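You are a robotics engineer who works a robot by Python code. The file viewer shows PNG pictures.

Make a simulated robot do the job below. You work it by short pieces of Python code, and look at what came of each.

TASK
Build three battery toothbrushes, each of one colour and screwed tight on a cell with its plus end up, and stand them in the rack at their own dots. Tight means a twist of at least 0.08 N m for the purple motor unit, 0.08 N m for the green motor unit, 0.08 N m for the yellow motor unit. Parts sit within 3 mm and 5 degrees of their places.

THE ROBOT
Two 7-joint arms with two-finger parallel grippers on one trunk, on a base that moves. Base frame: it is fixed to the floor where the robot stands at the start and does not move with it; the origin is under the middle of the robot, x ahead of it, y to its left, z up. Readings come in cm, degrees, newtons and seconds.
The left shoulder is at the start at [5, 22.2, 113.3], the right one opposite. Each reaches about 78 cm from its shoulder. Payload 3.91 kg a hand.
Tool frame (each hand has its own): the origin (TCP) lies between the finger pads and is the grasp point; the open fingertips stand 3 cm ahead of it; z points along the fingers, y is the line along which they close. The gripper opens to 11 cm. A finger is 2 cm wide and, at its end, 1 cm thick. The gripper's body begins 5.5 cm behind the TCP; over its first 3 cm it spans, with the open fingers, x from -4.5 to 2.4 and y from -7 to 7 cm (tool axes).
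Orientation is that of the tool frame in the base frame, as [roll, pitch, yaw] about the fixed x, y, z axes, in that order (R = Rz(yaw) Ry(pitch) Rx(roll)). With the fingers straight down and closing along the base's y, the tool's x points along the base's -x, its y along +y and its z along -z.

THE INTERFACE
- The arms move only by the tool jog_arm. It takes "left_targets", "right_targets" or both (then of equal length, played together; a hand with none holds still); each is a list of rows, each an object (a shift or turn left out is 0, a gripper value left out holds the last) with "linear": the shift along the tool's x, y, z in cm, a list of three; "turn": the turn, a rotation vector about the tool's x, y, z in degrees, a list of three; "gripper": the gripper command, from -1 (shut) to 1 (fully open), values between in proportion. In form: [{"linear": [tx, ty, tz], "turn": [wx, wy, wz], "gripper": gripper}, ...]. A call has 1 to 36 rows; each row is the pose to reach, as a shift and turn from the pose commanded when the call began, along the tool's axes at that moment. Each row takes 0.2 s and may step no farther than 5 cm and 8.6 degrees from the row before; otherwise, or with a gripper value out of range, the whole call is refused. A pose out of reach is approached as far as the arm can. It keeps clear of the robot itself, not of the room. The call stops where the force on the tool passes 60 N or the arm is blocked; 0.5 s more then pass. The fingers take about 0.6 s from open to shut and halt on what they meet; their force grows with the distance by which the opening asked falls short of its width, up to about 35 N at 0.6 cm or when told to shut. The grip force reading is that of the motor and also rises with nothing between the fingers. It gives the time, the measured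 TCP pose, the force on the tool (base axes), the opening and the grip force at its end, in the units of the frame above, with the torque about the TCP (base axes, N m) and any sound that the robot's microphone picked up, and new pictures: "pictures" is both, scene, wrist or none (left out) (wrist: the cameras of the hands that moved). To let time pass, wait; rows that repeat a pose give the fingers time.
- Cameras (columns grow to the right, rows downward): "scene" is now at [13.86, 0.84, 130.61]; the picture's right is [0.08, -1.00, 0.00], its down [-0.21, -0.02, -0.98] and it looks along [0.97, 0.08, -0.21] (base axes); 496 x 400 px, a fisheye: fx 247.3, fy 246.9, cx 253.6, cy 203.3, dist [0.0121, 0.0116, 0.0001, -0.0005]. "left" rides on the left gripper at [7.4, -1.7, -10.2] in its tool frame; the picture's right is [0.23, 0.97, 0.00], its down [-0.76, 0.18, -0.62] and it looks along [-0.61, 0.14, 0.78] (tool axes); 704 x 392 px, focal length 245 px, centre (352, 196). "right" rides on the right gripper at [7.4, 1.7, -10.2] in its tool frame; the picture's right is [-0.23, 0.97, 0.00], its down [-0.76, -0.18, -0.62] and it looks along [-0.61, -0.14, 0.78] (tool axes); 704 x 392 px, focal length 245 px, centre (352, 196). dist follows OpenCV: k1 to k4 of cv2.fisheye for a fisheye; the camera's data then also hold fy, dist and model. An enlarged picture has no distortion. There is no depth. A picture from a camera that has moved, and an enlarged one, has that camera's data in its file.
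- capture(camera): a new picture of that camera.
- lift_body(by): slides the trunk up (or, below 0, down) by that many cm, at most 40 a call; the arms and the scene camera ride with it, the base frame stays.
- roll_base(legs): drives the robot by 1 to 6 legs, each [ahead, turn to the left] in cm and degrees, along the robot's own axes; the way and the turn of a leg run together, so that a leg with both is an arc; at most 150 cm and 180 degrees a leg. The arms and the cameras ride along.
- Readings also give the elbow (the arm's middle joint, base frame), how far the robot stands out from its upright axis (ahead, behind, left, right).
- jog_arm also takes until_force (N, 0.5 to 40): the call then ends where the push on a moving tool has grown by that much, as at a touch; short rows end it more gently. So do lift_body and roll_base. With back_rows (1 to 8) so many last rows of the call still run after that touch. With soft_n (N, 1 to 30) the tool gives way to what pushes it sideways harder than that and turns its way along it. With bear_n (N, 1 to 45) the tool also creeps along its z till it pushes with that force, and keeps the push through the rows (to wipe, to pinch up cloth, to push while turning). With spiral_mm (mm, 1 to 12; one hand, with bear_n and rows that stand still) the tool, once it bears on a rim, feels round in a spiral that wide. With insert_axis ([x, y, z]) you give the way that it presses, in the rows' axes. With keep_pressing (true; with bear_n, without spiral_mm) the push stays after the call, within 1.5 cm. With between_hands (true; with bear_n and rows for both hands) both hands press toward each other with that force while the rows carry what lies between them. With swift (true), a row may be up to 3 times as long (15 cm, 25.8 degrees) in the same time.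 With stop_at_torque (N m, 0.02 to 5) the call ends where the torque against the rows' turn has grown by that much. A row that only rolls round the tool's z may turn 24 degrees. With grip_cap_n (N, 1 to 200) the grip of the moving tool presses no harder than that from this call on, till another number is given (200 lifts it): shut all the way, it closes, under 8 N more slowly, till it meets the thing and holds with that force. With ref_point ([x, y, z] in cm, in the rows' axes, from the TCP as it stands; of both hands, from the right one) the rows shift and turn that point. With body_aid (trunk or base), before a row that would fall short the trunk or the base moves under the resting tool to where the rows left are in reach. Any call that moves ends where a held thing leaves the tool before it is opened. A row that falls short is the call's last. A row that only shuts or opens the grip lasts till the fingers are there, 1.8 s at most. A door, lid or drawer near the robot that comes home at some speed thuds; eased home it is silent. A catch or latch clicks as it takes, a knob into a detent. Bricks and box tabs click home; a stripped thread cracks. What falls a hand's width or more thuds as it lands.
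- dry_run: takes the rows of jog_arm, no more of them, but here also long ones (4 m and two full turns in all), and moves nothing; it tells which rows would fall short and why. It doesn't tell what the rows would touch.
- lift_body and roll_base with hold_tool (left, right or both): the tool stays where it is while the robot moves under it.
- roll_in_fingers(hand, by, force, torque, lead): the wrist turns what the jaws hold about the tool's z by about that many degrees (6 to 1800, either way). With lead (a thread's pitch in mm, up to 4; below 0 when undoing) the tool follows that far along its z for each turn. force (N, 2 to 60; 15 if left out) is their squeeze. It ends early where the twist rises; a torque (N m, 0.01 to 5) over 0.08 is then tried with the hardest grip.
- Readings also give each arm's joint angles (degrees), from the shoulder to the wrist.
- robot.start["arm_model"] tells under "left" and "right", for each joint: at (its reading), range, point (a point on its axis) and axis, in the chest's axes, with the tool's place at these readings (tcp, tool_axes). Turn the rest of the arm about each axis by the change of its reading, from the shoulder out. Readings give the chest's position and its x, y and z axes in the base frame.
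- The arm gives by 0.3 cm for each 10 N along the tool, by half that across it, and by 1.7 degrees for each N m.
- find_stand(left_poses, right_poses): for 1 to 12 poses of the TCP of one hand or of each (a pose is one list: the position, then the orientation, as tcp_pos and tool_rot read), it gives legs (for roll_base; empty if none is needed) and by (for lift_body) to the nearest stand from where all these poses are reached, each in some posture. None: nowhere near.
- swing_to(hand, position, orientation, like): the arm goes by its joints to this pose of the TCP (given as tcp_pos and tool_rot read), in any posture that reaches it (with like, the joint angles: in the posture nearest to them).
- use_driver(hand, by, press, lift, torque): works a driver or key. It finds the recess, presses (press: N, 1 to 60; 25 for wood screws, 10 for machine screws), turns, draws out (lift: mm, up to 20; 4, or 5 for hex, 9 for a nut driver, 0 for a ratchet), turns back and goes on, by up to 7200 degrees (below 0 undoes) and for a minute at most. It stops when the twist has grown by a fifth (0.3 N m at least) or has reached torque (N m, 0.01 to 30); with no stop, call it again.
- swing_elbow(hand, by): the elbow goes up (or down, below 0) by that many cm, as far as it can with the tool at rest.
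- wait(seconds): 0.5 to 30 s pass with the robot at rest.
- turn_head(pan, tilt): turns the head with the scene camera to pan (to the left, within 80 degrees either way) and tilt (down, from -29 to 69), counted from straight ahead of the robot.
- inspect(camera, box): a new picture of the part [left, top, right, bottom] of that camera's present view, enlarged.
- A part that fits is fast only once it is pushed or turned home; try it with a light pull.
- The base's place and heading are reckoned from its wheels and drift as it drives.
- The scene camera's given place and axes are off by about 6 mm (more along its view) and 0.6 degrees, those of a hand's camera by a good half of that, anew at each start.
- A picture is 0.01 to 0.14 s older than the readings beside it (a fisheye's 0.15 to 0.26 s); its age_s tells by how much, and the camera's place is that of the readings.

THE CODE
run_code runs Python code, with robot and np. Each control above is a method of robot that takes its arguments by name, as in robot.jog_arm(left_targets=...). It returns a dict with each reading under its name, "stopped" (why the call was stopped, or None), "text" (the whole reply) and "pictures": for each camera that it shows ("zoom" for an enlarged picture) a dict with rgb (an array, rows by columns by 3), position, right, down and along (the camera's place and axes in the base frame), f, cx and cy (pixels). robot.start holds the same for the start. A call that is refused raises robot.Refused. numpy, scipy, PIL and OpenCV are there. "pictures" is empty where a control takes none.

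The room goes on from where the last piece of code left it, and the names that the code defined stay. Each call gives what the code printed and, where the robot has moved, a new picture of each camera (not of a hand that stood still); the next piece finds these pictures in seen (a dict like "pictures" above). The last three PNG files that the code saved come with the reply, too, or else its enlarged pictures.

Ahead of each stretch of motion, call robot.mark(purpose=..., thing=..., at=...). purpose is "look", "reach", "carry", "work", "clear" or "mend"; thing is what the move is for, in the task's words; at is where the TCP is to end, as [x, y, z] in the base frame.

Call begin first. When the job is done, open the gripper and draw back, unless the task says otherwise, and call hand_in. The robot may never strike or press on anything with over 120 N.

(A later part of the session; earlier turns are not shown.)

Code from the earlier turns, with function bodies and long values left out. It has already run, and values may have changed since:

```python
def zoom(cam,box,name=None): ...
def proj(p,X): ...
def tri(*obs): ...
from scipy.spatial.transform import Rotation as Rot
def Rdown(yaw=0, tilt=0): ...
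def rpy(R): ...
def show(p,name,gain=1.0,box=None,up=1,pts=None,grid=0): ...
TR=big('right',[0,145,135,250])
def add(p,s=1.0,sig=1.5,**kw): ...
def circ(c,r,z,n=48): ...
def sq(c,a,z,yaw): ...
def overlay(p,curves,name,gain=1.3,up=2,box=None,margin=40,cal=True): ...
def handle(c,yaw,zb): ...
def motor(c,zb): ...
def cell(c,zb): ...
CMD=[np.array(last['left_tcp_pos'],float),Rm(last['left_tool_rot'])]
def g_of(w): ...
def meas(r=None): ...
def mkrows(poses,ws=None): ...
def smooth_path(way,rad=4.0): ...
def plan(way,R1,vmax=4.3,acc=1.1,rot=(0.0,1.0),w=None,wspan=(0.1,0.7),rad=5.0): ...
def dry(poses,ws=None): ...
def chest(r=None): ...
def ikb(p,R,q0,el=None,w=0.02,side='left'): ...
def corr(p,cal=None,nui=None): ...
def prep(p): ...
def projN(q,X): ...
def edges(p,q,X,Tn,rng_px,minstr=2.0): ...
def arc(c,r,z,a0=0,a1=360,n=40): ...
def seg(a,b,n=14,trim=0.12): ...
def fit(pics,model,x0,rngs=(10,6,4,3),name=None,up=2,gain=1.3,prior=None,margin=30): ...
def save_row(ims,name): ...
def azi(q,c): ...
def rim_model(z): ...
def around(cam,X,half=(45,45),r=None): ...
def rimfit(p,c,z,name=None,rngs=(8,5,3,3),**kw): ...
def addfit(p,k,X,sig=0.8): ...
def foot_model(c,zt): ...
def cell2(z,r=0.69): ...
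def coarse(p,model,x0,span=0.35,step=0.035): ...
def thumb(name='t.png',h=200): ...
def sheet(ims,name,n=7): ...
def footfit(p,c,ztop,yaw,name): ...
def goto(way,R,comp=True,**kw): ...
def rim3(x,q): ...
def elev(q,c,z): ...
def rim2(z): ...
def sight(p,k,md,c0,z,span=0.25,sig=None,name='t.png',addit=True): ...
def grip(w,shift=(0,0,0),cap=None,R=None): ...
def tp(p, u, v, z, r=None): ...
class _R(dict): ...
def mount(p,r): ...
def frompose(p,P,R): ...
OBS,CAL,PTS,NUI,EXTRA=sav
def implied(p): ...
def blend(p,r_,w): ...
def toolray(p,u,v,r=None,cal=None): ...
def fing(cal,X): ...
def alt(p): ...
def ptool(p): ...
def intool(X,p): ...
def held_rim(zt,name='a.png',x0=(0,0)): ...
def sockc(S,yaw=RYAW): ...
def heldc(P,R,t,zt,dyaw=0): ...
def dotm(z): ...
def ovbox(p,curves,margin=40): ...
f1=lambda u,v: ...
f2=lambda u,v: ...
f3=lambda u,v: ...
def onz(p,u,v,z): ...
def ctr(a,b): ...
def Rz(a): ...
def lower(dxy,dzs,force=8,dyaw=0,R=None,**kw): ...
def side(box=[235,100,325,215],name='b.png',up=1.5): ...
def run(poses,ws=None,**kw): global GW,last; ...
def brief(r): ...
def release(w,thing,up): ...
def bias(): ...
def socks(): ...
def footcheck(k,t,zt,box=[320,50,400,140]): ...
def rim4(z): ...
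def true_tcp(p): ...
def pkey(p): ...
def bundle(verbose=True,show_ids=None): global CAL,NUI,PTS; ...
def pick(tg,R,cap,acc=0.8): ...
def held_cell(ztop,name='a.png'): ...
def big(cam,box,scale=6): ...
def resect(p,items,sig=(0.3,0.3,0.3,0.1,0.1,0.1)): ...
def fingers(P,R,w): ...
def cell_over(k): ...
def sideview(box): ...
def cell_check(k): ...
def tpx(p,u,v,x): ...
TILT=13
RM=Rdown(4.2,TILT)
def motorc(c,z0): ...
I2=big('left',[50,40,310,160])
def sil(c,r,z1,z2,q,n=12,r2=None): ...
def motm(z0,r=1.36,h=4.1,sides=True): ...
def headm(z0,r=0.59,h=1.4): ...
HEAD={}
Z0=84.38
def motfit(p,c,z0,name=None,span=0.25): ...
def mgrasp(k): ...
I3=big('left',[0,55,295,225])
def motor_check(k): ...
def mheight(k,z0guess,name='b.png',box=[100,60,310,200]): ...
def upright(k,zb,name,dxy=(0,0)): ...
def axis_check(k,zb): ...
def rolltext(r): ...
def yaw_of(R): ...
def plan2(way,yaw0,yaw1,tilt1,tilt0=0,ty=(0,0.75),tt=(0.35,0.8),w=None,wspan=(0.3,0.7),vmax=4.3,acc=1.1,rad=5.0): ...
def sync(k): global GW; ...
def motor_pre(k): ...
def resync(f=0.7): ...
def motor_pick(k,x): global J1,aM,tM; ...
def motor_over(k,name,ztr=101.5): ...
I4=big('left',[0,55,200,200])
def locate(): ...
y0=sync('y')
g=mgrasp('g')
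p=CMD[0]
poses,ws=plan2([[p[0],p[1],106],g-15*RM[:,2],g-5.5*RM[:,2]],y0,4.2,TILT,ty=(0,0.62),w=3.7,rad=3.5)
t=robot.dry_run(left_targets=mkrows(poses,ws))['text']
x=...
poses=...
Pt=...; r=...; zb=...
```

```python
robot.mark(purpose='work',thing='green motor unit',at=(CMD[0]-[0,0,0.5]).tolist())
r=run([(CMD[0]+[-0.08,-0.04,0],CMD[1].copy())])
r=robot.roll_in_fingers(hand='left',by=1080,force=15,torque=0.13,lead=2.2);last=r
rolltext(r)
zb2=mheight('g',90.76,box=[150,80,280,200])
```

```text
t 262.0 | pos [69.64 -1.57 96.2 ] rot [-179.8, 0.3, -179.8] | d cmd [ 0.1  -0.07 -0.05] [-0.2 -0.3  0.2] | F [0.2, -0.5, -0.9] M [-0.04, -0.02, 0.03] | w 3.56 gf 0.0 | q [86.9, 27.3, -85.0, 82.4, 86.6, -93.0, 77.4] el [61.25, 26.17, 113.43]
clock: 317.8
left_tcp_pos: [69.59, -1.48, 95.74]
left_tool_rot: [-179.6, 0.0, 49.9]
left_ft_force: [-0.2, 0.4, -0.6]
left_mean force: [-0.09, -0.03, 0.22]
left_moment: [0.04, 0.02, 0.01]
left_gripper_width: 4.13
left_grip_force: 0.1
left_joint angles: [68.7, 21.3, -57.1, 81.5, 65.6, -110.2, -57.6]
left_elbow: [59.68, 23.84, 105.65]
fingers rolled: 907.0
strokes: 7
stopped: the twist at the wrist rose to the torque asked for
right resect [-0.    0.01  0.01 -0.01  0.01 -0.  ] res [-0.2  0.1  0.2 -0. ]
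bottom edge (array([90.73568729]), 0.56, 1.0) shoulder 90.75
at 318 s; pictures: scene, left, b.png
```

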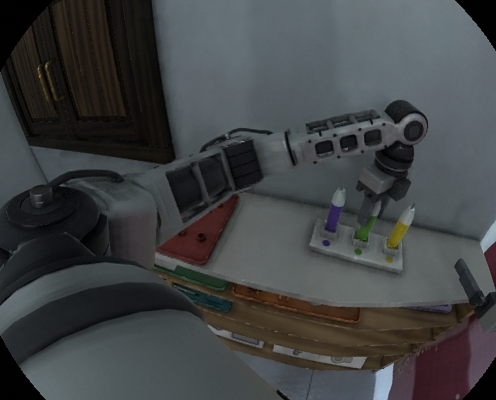

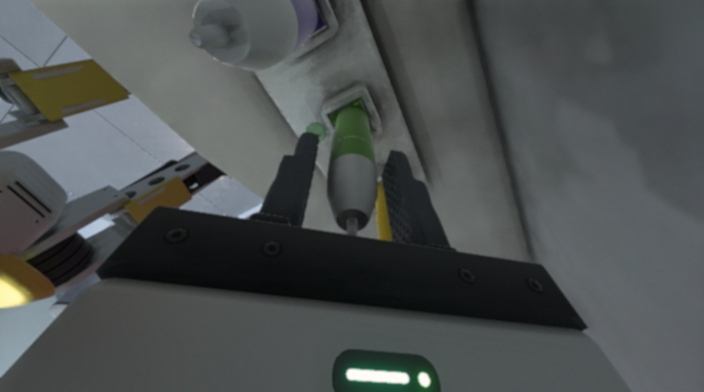

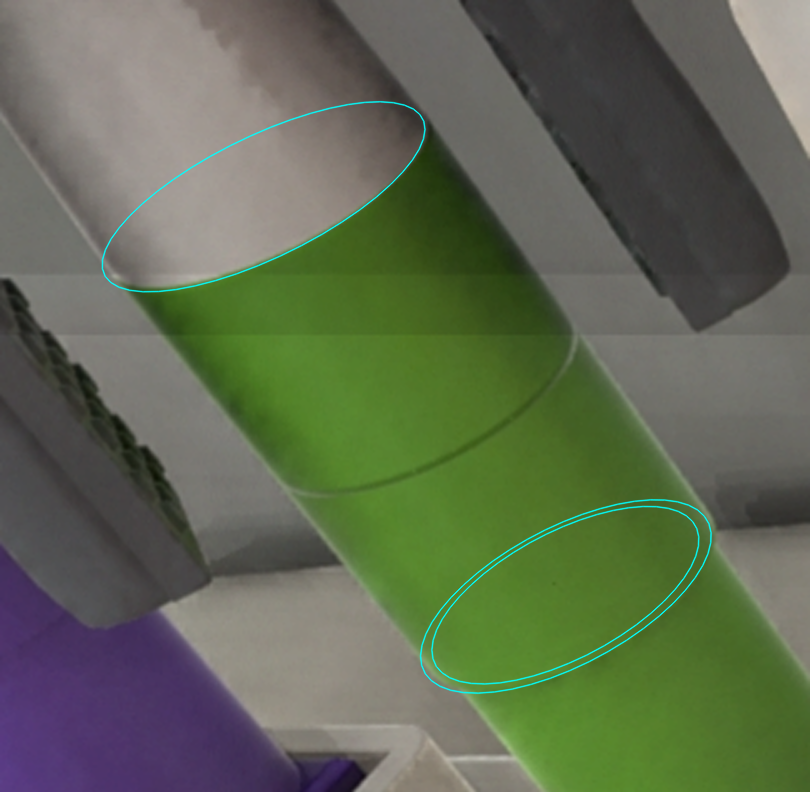

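```python
HB={}
def headm(z0,r=0.62,h=1.55):
    def m(x,q):
        a=azi(q,x);return [arc(x,r,z0+h,a+115,a+245,24),arc(x,r,z0+0.02,a+125,a+235,16)]+sil(x,r,z0+0.1,z0+h-0.1,q,8)
    return m
for p,k in((I3,'g'),(I3,'p'),(I4,'g'),(I2,'g'),(I2,'p'),(I2,'y')):
    c0=HEAD[k][:2];c0=coarse(p,headm(Z0),c0,0.4)
    x=fit(p,lambda x,q:headm(Z0,x[2],x[3])(x,q),[c0[0],c0[1],0.62,1.55],rngs=(8,5,3,2.5));print(k,x);HB.setdefault(k,[]).append(x[0])
def disc(c,z,r,dx,yaw=4.2,n=48):
    t=np.linspace(0,2*np.pi,n+1);L=np.c_[np.full(n+1,dx),r*np.cos(t),r*np.sin(t)];return L@Rz(yaw).T+[c[0],c[1],z]
def headc(c,z0,yaw=4.2): return [circ(c,0.62,z0),circ(c,0.62,z0+1.58),circ(c,0.36,z0+4.0),disc(c,z0+6.4,0.68,0.25,yaw),disc(c,z0+6.4,0.68,-0.2,yaw),disc(c,z0+6.4,0.6,-0.85,yaw)]
overlay(I3,headc(HB['g'][0],Z0)+headc(HB['p'][0],Z0),'a.png',up=1.2,gain=1.7)
overlay(TR,sum([headc(HB[k][-1],Z0) for k in 'gpy'],[]),'b.png',up=2.8,gain=1.6)
```

```text
g (array([69.29420749, 44.28068692,  0.64822422,  1.60910085]), 0.01, 1.0)
p (array([69.66278412, 39.13696247,  0.64773693,  1.60597112]), 0.02, 1.0)
g (array([69.2269817 , 44.3419902 ,  0.65054572,  1.61344213]), 0.01, 1.0)
code69:7: RuntimeWarning: invalid value encountered in arccos
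  v=np.array(c[:2])-q['position'][:2];d=np.linalg.norm(v);a=np.arctan2(v[1],v[0]);b=np.arccos(r/d);r2=r if r2 is None else r2
g (array([69.25725785, 44.26361899,  0.649634  ,  1.61056871]), 0.05, 1.0)
p (array([69.62719424, 39.11449159,  0.6482634 ,  1.60714713]), 0.02, 1.0)
y (array([69.99957603, 33.96469208,  0.64880751,  1.60027239]), 0.03, 1.0)
at 318 s; pictures: a.png, b.png
```

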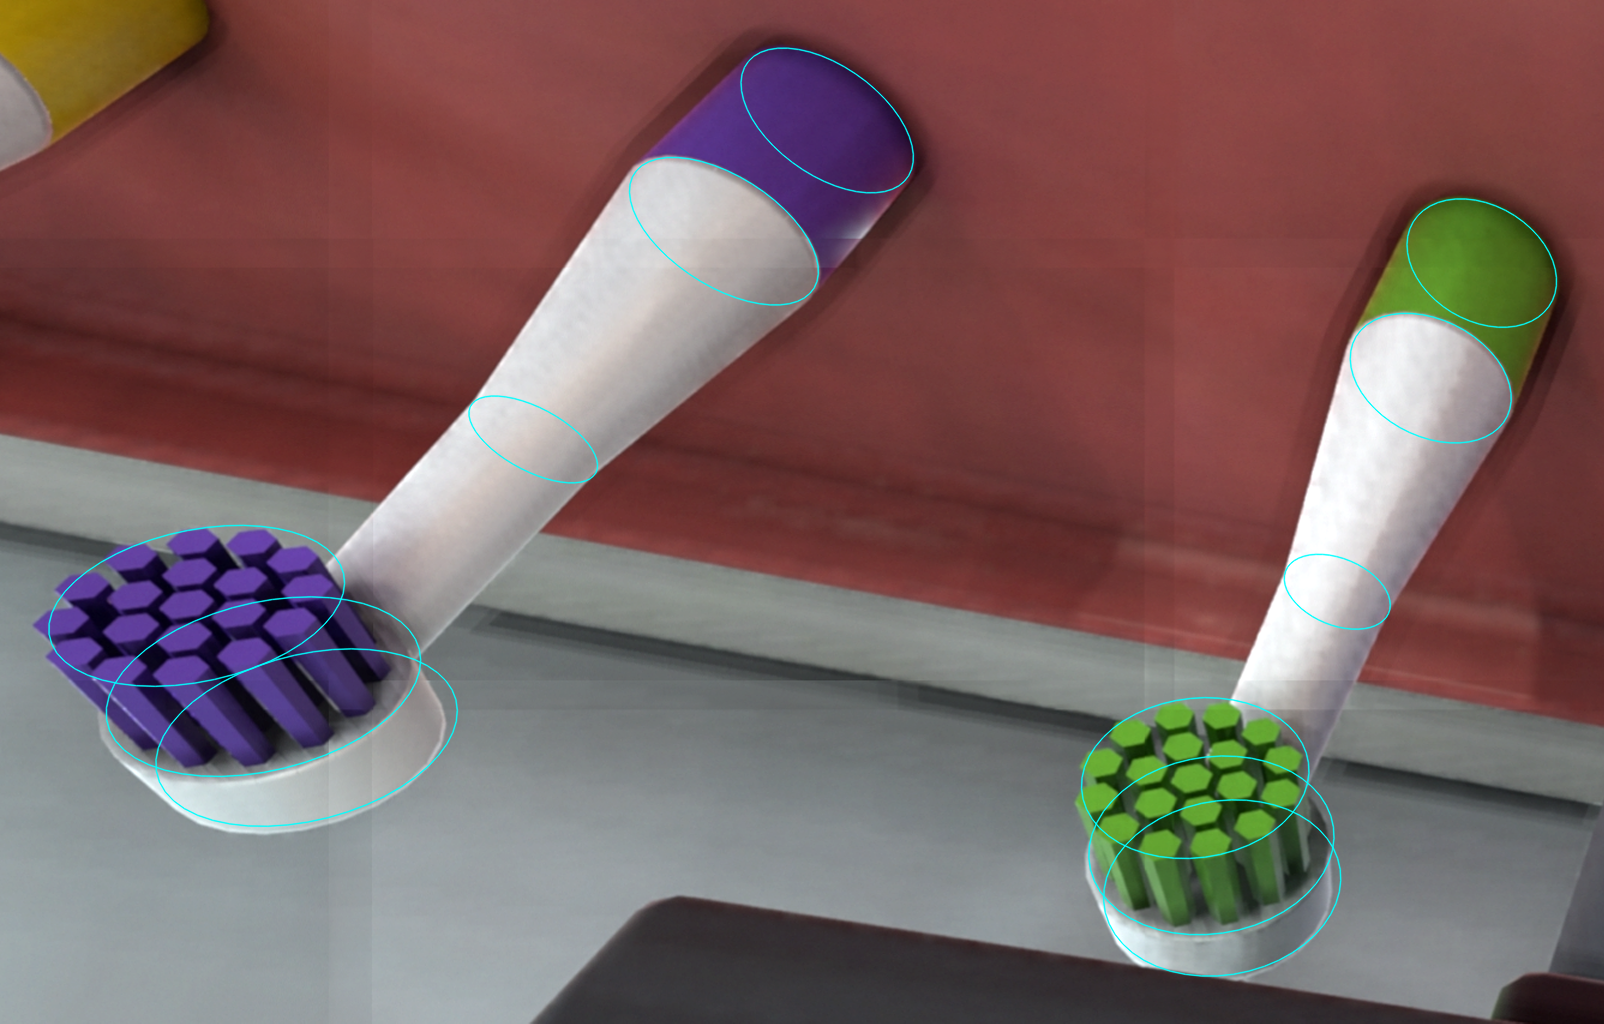

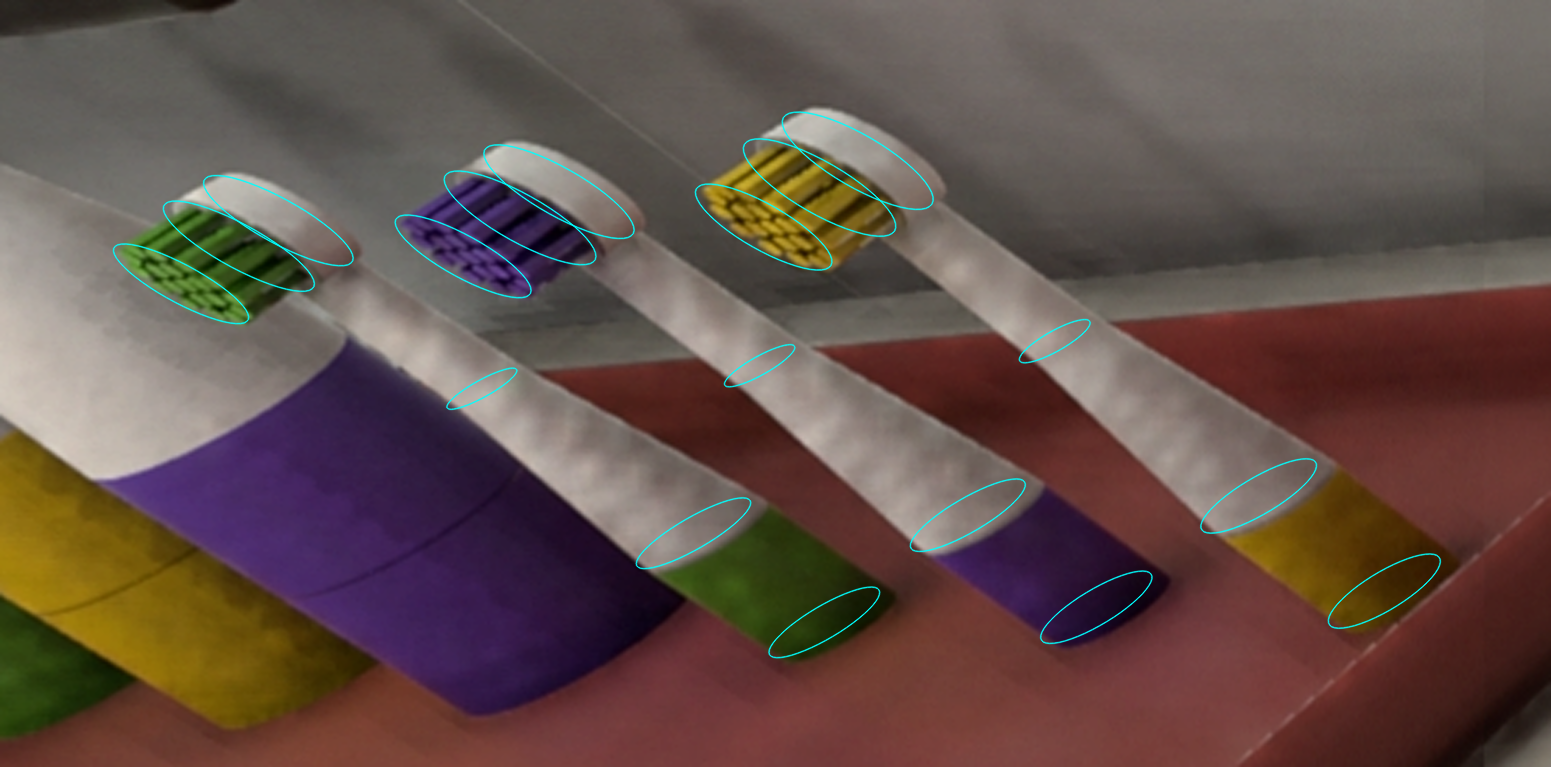

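```python
HEAD={'g':np.array([69.27,44.27]),'p':np.array([69.64,39.12]),'y':np.array([70.01,33.96])}
def headm(z0,r=0.649,h=1.607):
    def m(x,q):
        a=azi(q,x);return [arc(x,r,z0+h,a+115,a+245,24),arc(x,r,z0+0.02,a+125,a+235,16)]+sil(x,r,z0+0.1,z0+h-0.1,q,8)
    return m
def headfit(p,c,z0,name=None,span=0.35):
    md=headm(z0);return fit(p,md,coarse(p,md,c[:2],span),rngs=(4,3,2.5),name=name,up=2.5)
y0=sync('g');CMD[0][2]-=0.1
CMD[1]=Rot.from_rotvec(np.radians([-0.2,-0.1,0])).as_matrix()@CMD[1]
h=HEAD['y'];p=CMD[0]
poses,ws=plan2([[p[0],p[1],106],[68.5,20,105],[h[0],h[1],103],[h[0],h[1],95.5]],y0,4.2,0,ty=(0,0.8),w=3.0,wspan=(0.4,0.8),rad=3.5)
print(len(poses),[(P_.round(0).tolist(),round(yaw_of(R_))) for P_,R_ in poses])
t=robot.dry_run(left_targets=mkrows(poses,ws))['text'];print(t)
```

```text
21 [([70.0, -1.0, 96.0], -122), ([70.0, -1.0, 97.0], -114), ([70.0, -1.0, 99.0], -106), ([70.0, -1.0, 102.0], -98), ([70.0, -1.0, 105.0], -90), ([69.0, 2.0, 106.0], -82), ([69.0, 5.0, 106.0], -74), ([69.0, 8.0, 106.0], -66), ([69.0, 11.0, 105.0], -58), ([69.0, 14.0, 105.0], -50), ([69.0, 17.0, 105.0], -42), ([69.0, 20.0, 105.0], -34), ([69.0, 22.0, 105.0], -26), ([69.0, 25.0, 104.0], -18), ([69.0, 28.0, 104.0], -10), ([70.0, 31.0, 103.0], -2), ([70.0, 33.0, 102.0], 4), ([70.0, 34.0, 99.0], 4), ([70.0, 34.0, 97.0], 4), ([70.0, 34.0, 96.0], 4), ([70.0, 34.0, 96.0], 4)]
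every row is in reach
at 318 s; pictures: scene
```

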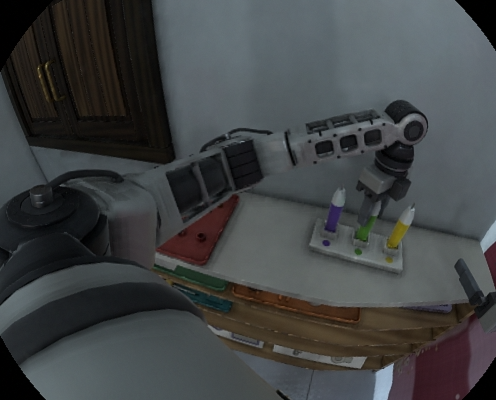

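```python
robot.mark(purpose='reach',thing='yellow brush head',at=[h[0],h[1],88.0])
r=run(poses,ws)
def head_pre(k):
    I=big('left',[310,70,400,170]);x=headfit(I,HEAD[k],Z0);P,R=implied(I)
    overlay(I,headc(x[0],Z0),'a.png',up=2.5,gain=1.6)
    print('head',x,'earlier',HEAD[k].round(2),'blend',P.round(2),'cmd',CMD[0].round(2))
    return x[0],P
x,Pb=head_pre('y')
KS6=zoom('scene',[310,165,425,275]);KS6['cam']='scene';KS6['tag']=last['clock'];show(KS6,'b.png',1.3,up=2)
CR6=big('right',[60,60,325,225]);show(CR6,'c.png',1.6,up=0.8)
```

```text
t 322.4 | pos [70.   33.92 95.85] rot [179.6, -0.5, -175.5] | d cmd [-0.01 -0.04  0.35] [0.36 0.53 0.3 ] | F [0.3, -0.9, -0.2] M [-0.02, 0.0, 0.01] | w 3.01 gf 0.0 | q [84.0, 84.8, -83.9, 103.1, 89.6, -91.1, 45.2] el [47.11, 50.79, 114.69]
head (array([70.01220761, 33.8237864 ]), 0.01, 1.0) earlier [70.01 33.96] blend [70.02 33.89 95.87] cmd [70.01 33.96 95.5 ]
at 322 s; pictures: scene, left, a.png, b.png, c.png
```

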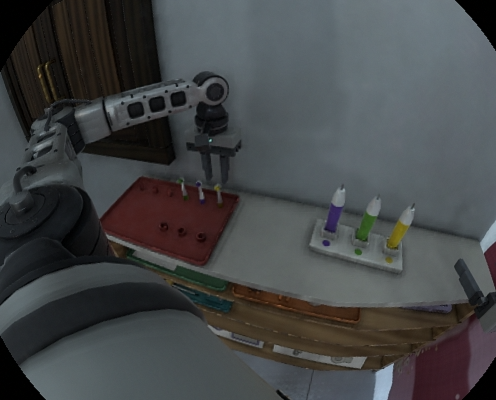

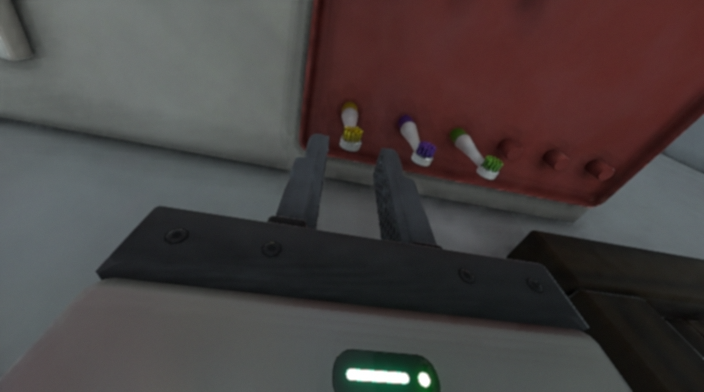

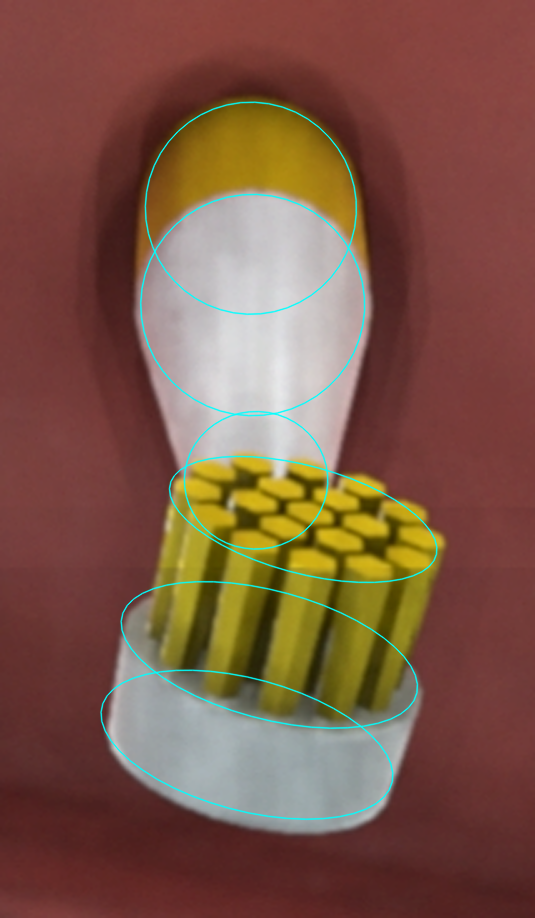

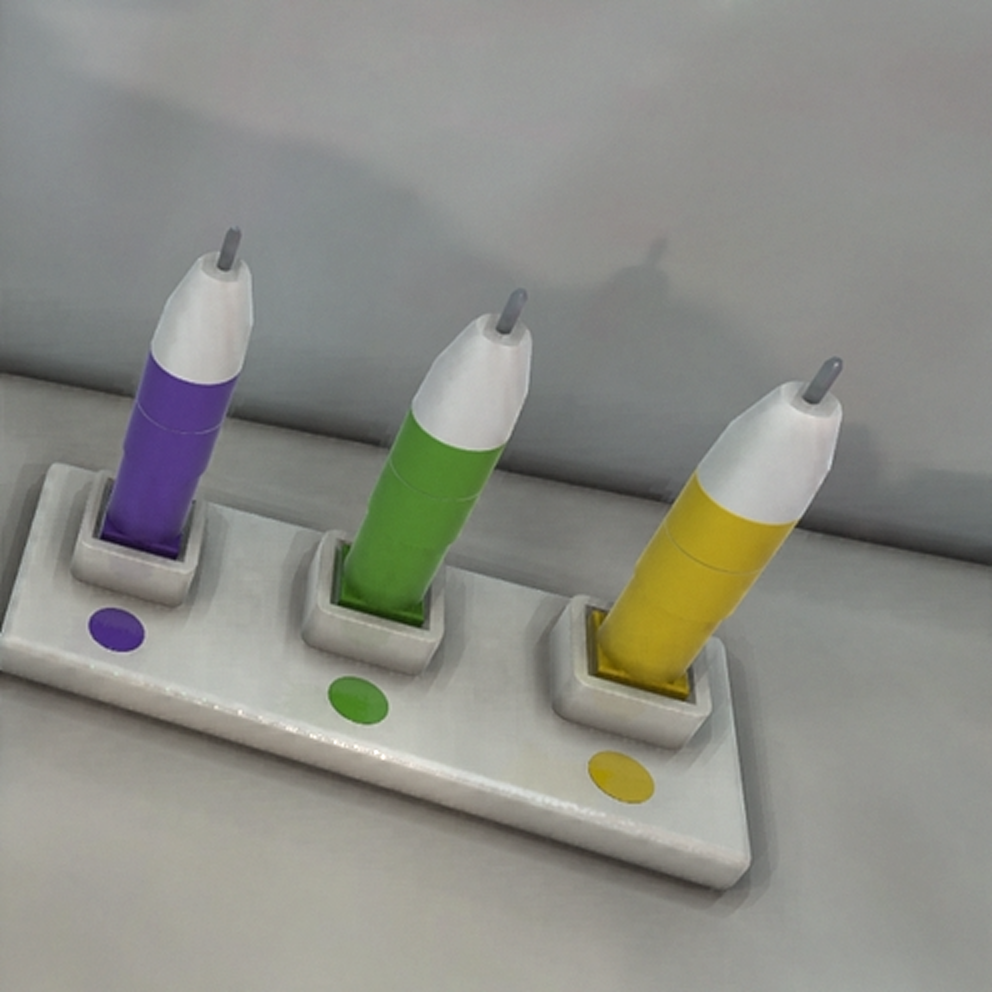

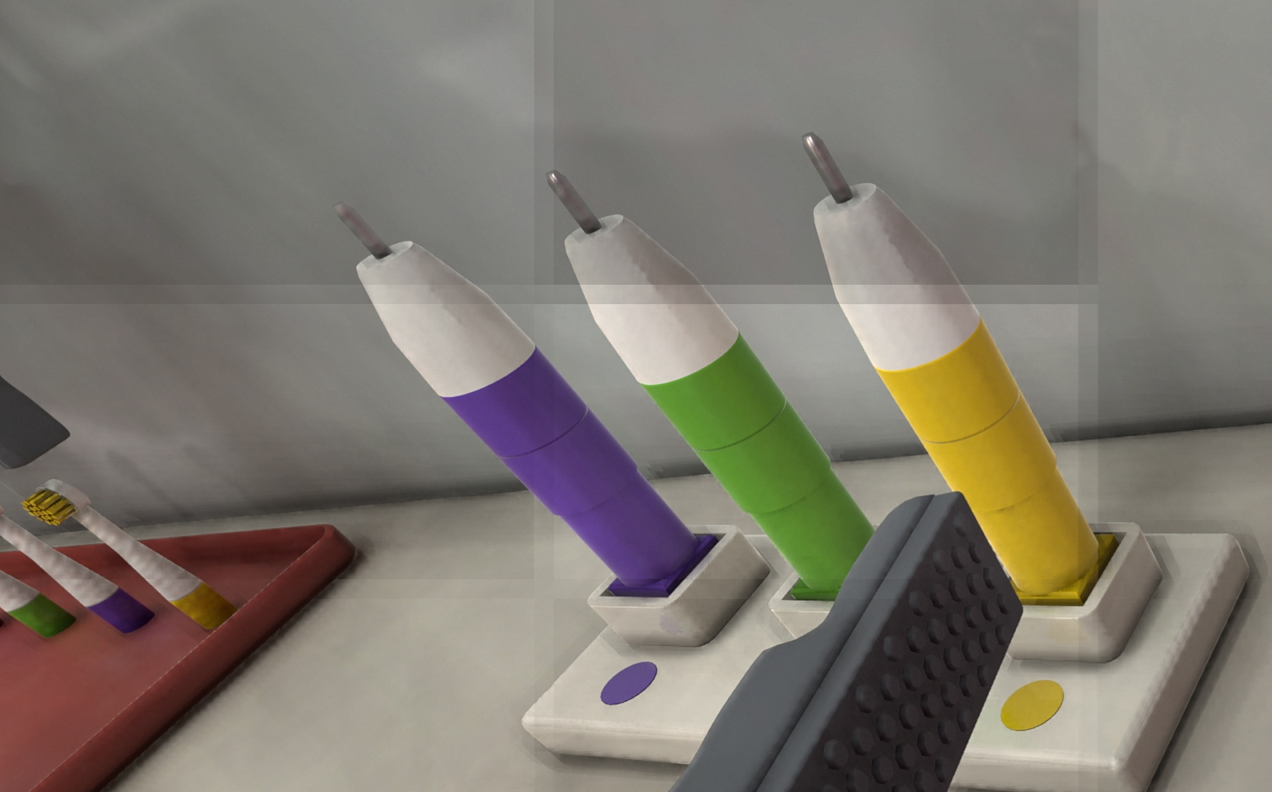

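```python
resect(KS6,[('dy',dotm),('dg',dotm),('dp',dotm)],sig=(.05,.1,.1,.03,.03,.03));resect(CR6,[('dy',dotm),('dp',dotm)],sig=(.06,.06,.06,.08,.08,.08))
TIP={}
for k,a,b in(('p',(234,231),(339,207)),('g',(520,293),(552,174)),('y',(836,361),(810,136))):
    X=tri((corr(KS6),a[0]/2,a[1]/2),(corr(CR6),b[0]/0.8,b[1]/0.8));TIP[k]=X[0];print(k,X,PTS['R'+k].round(2))
resync(0.9)
def head_pick(k,x,Pb,yaw=4.2,tilt=0):
    global tH,aH,JH
    R=Rdown(yaw,tilt)
    g=np.array([x[0],x[1],Z0+3.6]);g[:2]+=CMD[0][:2]-Pb[:2]
    poses,_=plan([g],R,acc=0.7)
    r=run(poses,None,until_force=4)
    if r['stopped'] is None:
        r=run([(CMD[0].copy(),CMD[1].copy())],[0],grip_cap_n=35)
        JH=big('left',[310,100,400,240]);xx=headfit(JH,x,Z0,None,0.25);print(xx)
        tH=intool([xx[0][0],xx[0][1],Z0],JH);aH=implied(JH)[1].T@np.array([0,0,1.]);print('bottom in tool',tH,'axis',aH.round(4))
        overlay(JH,headc(xx[0],Z0),'c.png',up=1.5,gain=1.7,margin=60)
    return r
r=head_pick('y',x,Pb)
```

```text
scene resect [-0.01  0.01  0.01 -0.   -0.    0.  ] res [-0.  -0.1  0.   0.  -0.1  0.1]
right resect [-0.    0.01  0.01 -0.01  0.01 -0.01] res [-0.2  0.   0.2  0.1]
p (array([69.71,  6.  , 99.64]), [0.0, 0.0]) [69.71  5.97 91.5 ]
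g (array([69.65, -1.48, 99.66]), [0.02, 0.02]) [69.62 -1.46 91.51]
y (array([69.6 , -8.97, 99.66]), [0.02, 0.02]) [69.59 -8.97 91.51]
t 326.0 | pos [70.05 33.81 88.11] rot [179.6, 0.0, -176.1] | d cmd [ 0.05 -0.09  0.13] [ 0.4   0.03 -0.3 ] | F [0.1, -0.3, -0.3] M [0.01, -0.01, 0.02] | w 3.01 gf 0.0 | q [74.9, 83.3, -88.6, 101.5, 85.3, -77.3, 45.1] el [47.75, 50.84, 113.48]
t 326.5 | pos [70.05 33.82 88.11] rot [179.6, 0.0, -176.1] | d cmd [ 0.05 -0.08  0.13] [ 0.4   0.03 -0.3 ] | F [1.0, -1.2, 0.0] M [0.0, 0.0, 0.03] | w 1.23 gf 35.3 | q [74.9, 83.3, -88.6, 101.5, 85.3, -77.3, 45.1] el [47.75, 50.84, 113.48]
(array([70.01876267, 33.86104276]), 0.21, 0.95)
bottom in tool [ 0.022 -0.008  3.695] axis [-0.      0.0063 -1.    ]
at 327 s; pictures: scene, left, c.png
```

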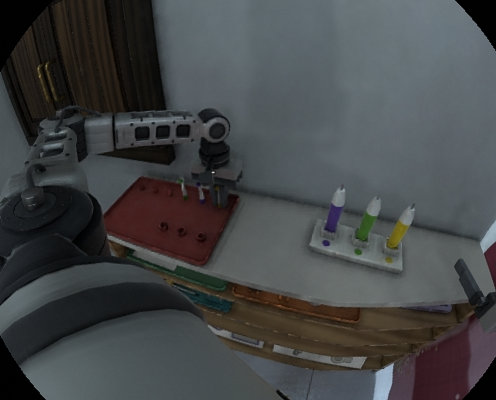

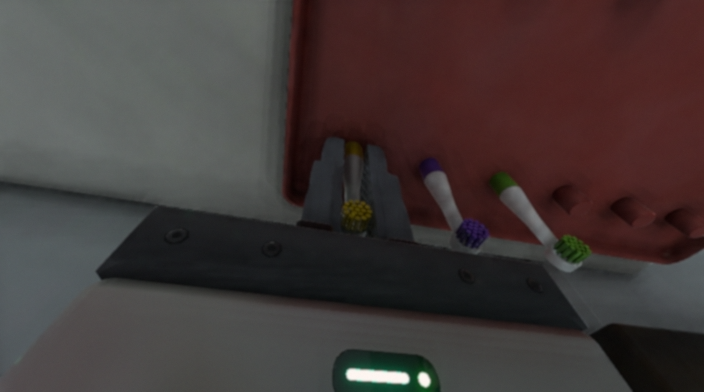

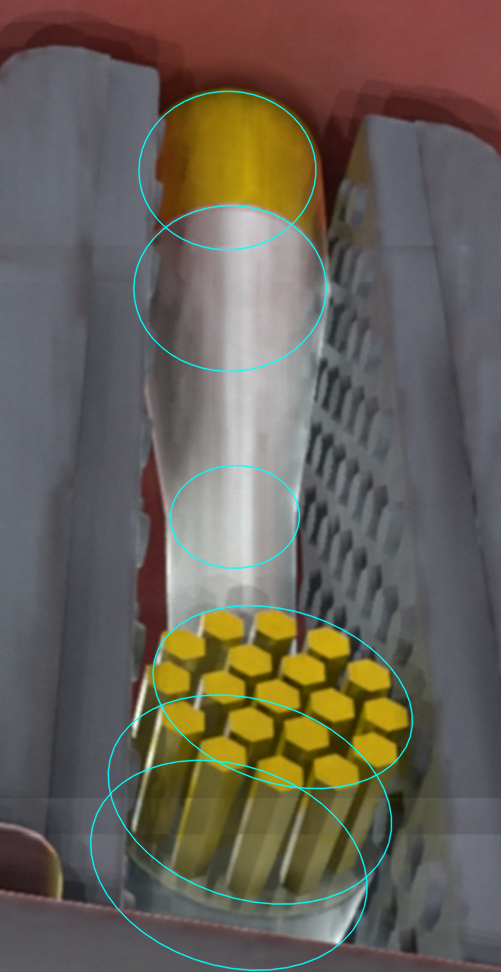

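```python
resync(0.8)
def head_over(k,name,back=None):
    T=TIP[k];Rr=Rdown(0)
    tg=np.array([T[0],T[1],T[2]+0.55])-Rr@tH
    robot.mark(purpose='carry',thing=name,at=[tg[0],tg[1],tg[2]-1.9])
    p=CMD[0];way=[[p[0],p[1],105.6],[tg[0],tg[1],105.8],tg]
    poses,_=plan(way,Rr,rot=(0.15,0.7),rad=6)
    return poses
def shaftc(T): return [circ(T,0.1,T[2]),circ(T,0.2,T[2]-0.15),circ(T,0.2,T[2]-1.4),circ(T,0.72,T[2]-1.42)]
def head_check(k):
    T=TIP[k];Pt,Rt,ob=locate()
    H1=big('left',[310,90,400,200]);u,v=proj(corr(CR6),T)/6+[60,60];HR=sideview([int(u-55),int(v-55),int(u+35),int(v+30)])
    b=Pt+Rt@tH;ax=-Rt[:,2]
    cv=[circ(b,0.649,b[2]),circ(b+ax*1.607,0.649,b[2]+1.607)]+shaftc(T)
    overlay(H1,cv,'a.png',up=3,margin=50,gain=1.6);overlay(HR,cv,'b.png',up=3.5,gain=1.6,margin=50)
    print('shift',(T-b).round(3),'axis',ax.round(4));return T-b,Pt,Rt,H1,HR
poses=head_over('y','yellow brush head');print([P_.round(1).tolist() for P_,R_ in poses])
t=robot.dry_run(left_targets=mkrows(poses))['text'];print(t)
if t.startswith('every row'):
    r=run(poses);d,Pt,Rt,H1,HR=head_check('y')
```

```text
[[70.0, 33.9, 88.8], [70.0, 33.9, 90.6], [70.0, 33.9, 93.4], [70.0, 33.9, 97.3], [70.0, 33.7, 101.4], [70.0, 31.5, 104.8], [69.9, 27.6, 105.6], [69.9, 23.4, 105.6], [69.9, 19.3, 105.7], [69.8, 15.2, 105.7], [69.8, 11.1, 105.7], [69.8, 7.0, 105.7], [69.7, 2.9, 105.7], [69.7, -1.2, 105.8], [69.7, -5.0, 105.7], [69.6, -7.7, 105.5], [69.6, -9.0, 104.5], [69.6, -9.0, 103.9]]
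every row is in reach
t 330.4 | pos [ 69.72  -8.95 103.98] rot [-179.8, 0.2, -179.6] | d cmd [0.1  0.01 0.08] [-0.2 -0.2  0.4] | F [1.2, 0.0, 0.0] M [-0.01, 0.01, 0.02] | w 1.23 gf 35.2 | q [96.6, 11.3, -84.4, 63.0, 92.6, -98.8, 75.0] el [59.87, 18.03, 118.6]
left resect [ 0.01 -0.04 -0.14  0.01  0.01 -0.  ] res [-0.   0.  -0.1 -0.1  0.2  0.1]
true [ 69.59  -8.94 104.06] blend [ 69.71  -8.92 103.98] cmd [ 69.62  -8.96 103.9 ]
right resect [ 0.01  0.01  0.01 -0.    0.02  0.  ] res [-0.1  0.1  0.2 -0.1]
shift [ 0.017 -0.013 -0.708] axis [-0.0031  0.0034  1.    ]
at 330 s; pictures: scene, left, a.png, b.png
```

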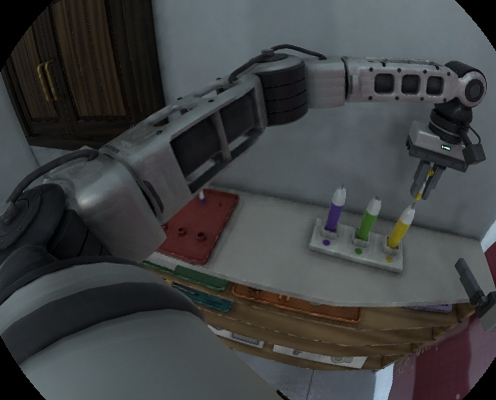

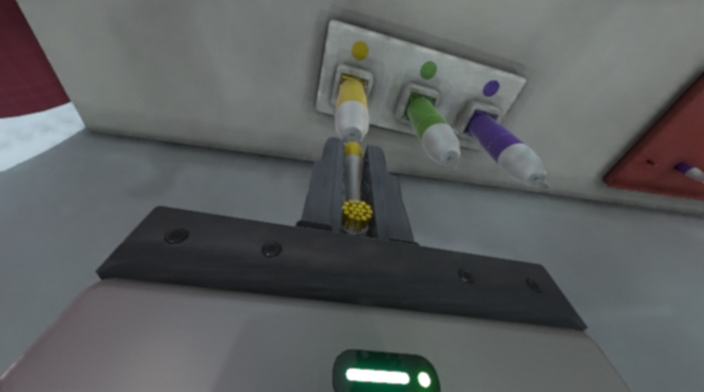

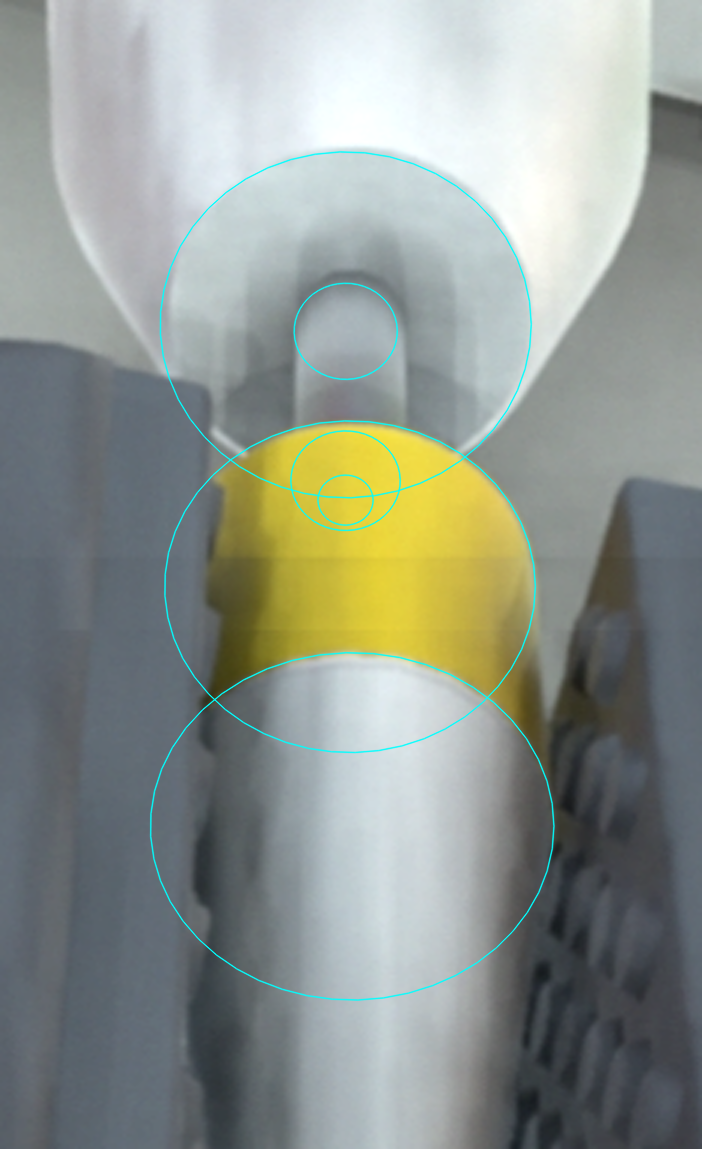

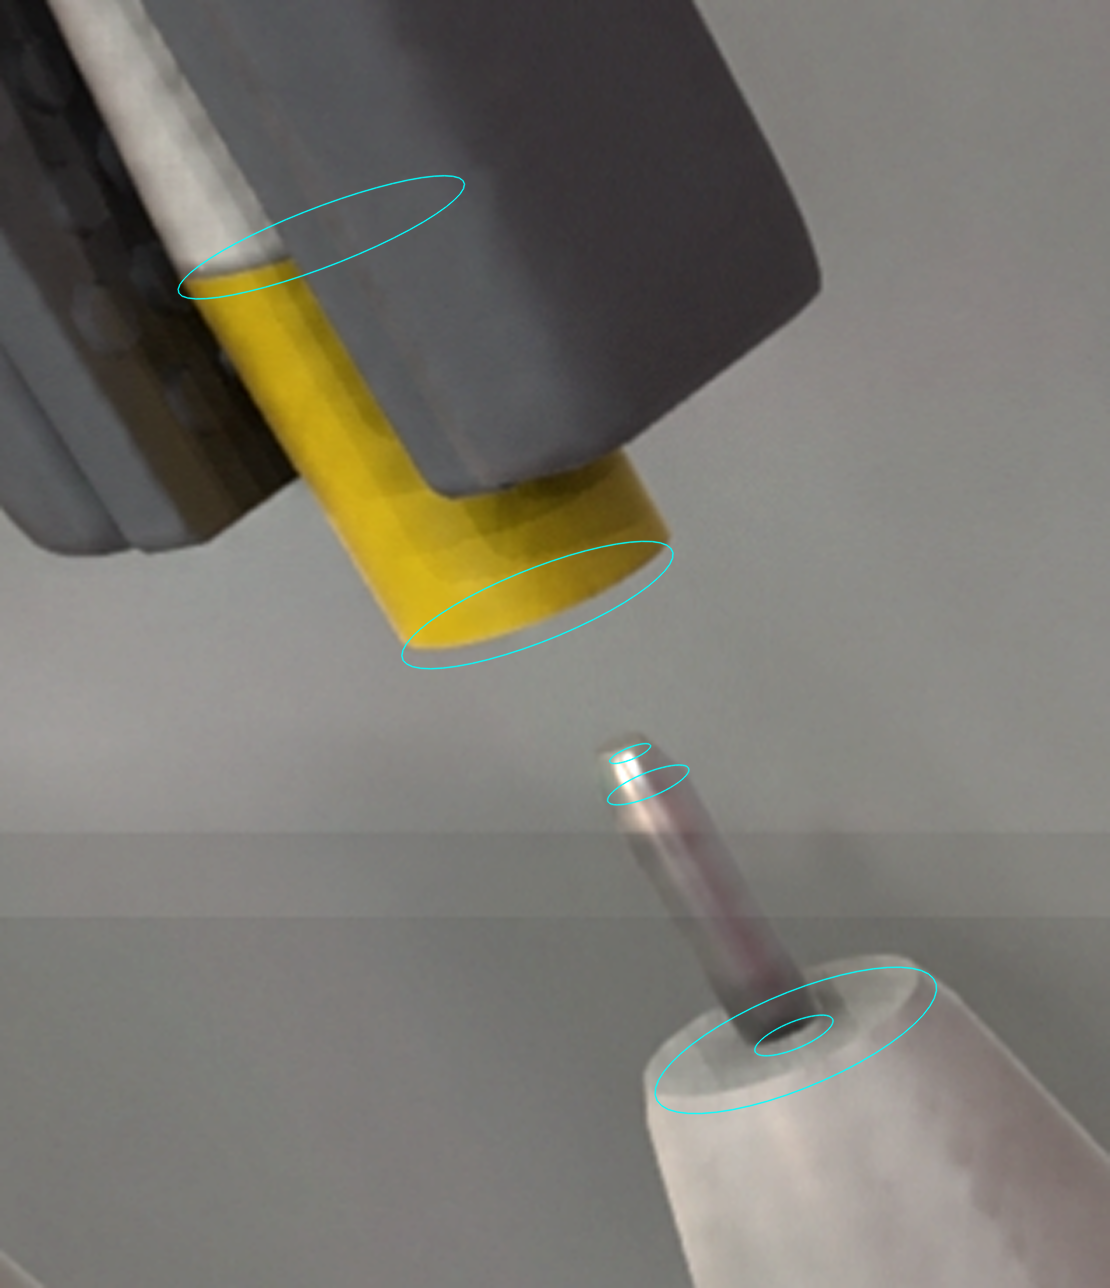

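```python
robot.mark(purpose='work',thing='yellow brush head',at=(CMD[0]-[0,0,2.1]).tolist())
r=lower((-0.02,0.0),[0.3,0.6,0.8,1.0,1.25,1.5,1.75,2.0,2.2,2.4,2.6],12)
def head_side(k,name='b.png'):
    T=TIP[k];u,v=proj(corr(CR6),T)/6+[60,60];HR=sideview([int(u-45),int(v-45),int(u+40),int(v+40)]);show(HR,name,1.6,up=2);return HR
HR=head_side('y')
```

```text
t 332.9 | pos [ 69.47  -8.9  102.09] rot [-179.5, 0.4, -179.7] | d cmd [-0.13  0.06  0.78] [-0.5 -0.4  0.3] | F [-0.4, 0.1, 11.0] M [0.01, 0.02, 0.0] | w 1.23 gf 34.3 | q [95.0, 11.9, -86.3, 64.3, 92.2, -96.0, 75.5] el [60.35, 18.34, 117.95]
   >> heard: snap
right resect [-0.02  0.01  0.03 -0.02  0.03 -0.03] res [-0.7 -0.4  0.7  0.5]
at 333 s; pictures: scene, left, b.png
```

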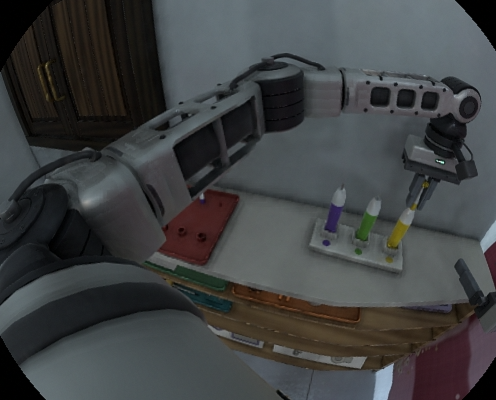

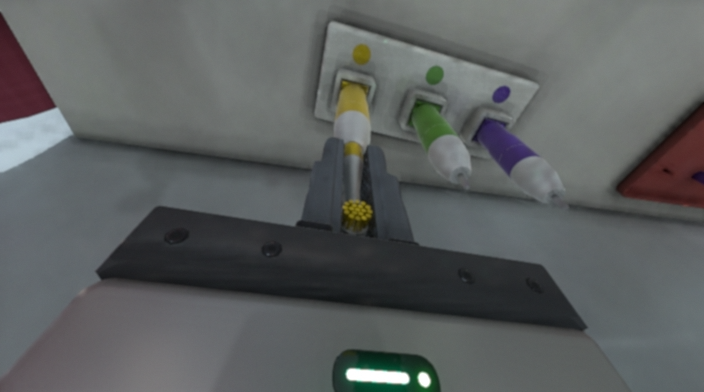

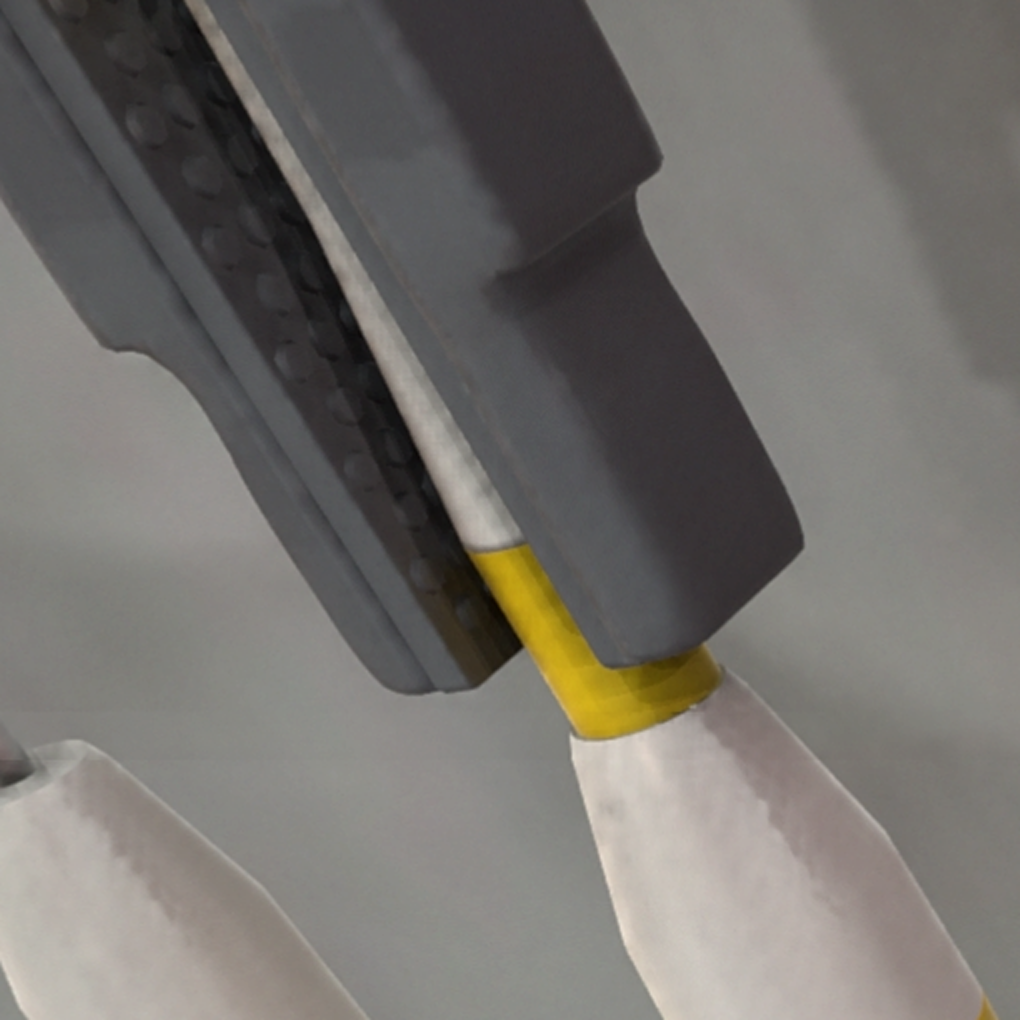

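```python
def head_release(name):
    z=meas()[0][2];p=CMD[0].copy();p[2]=z-0.05
    robot.mark(purpose='clear',thing=name,at=p.tolist())
    return run([(p,CMD[1].copy()),(p,CMD[1].copy())],[None,3.0])
r=head_release('yellow brush head')
HT=12;RG=Rdown(8,HT);h=HEAD['g'];g=np.array([h[0],h[1],Z0+3.65]);p=CMD[0]
robot.mark(purpose='reach',thing='green brush head',at=g.tolist())
way=[[63.5,p[1],104],[64.5,20,104],g-15*RG[:,2],g-7.6*RG[:,2]]
poses,_=plan(way,RG,rot=(0.2,0.7),rad=4)
print([P_.round(1).tolist() for P_,R_ in poses])
```

```text
t 333.8 | pos [ 69.6   -9.05 102.18] rot [-179.9, 0.1, 180.0] | d cmd [-0.   -0.09  0.14] [-0.1 -0.1 -0. ] | F [0.6, 0.1, -0.1] M [-0.02, 0.02, -0.01] | w 3.0 gf 0.1 | q [95.2, 11.7, -86.1, 63.8, 92.3, -96.5, 75.0] el [60.22, 17.9, 117.66]
[[68.9, -9.0, 102.3], [67.2, -9.0, 102.8], [64.6, -8.1, 103.6], [63.7, -4.5, 104.0], [63.8, -0.4, 104.0], [63.9, 3.8, 104.0], [64.1, 7.9, 104.0], [64.2, 12.1, 104.0], [64.4, 16.2, 104.0], [64.6, 20.3, 103.9], [64.8, 24.5, 103.8], [65.1, 28.6, 103.5], [65.4, 32.7, 103.3], [65.7, 36.9, 103.1], [66.0, 41.0, 102.8], [66.7, 43.7, 100.4], [67.2, 44.0, 97.7], [67.6, 44.0, 96.1], [67.7, 44.1, 95.5]]
at 334 s; pictures: scene, left
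```

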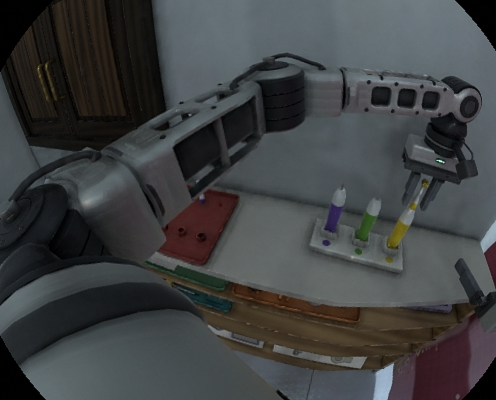

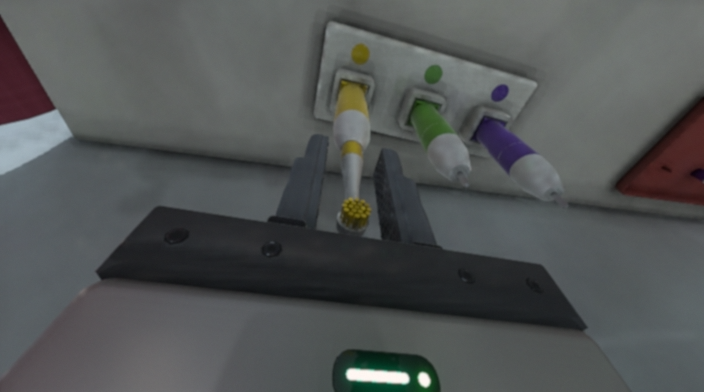

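```python
r=run(poses)
x,Pb=head_pre('g')
HR=head_side('y')
```

```text
t 338.5 | pos [67.71 44.06 95.3 ] rot [180.0, 12.3, -172.2] | d cmd [ 0.    0.01 -0.16] [ 0.04 -0.3  -0.2 ] | F [-0.4, -0.2, -0.8] M [-0.01, -0.02, 0.04] | w 3.0 gf 0.0 | q [88.6, 105.3, -90.4, 110.1, 82.6, -78.3, 36.1] el [37.2, 55.01, 114.91]
head (array([69.1169019 , 44.23274937]), 0.05, 1.0) earlier [69.27 44.27] blend [67.68 44.05 95.28] cmd [67.71 44.05 95.46]
right resect [-0.08 -0.   -0.01 -0.   -0.05 -0.02] res [-0.5 -0.3  0.1  0.3]
at 338 s; pictures: scene, left, a.png, b.png
```

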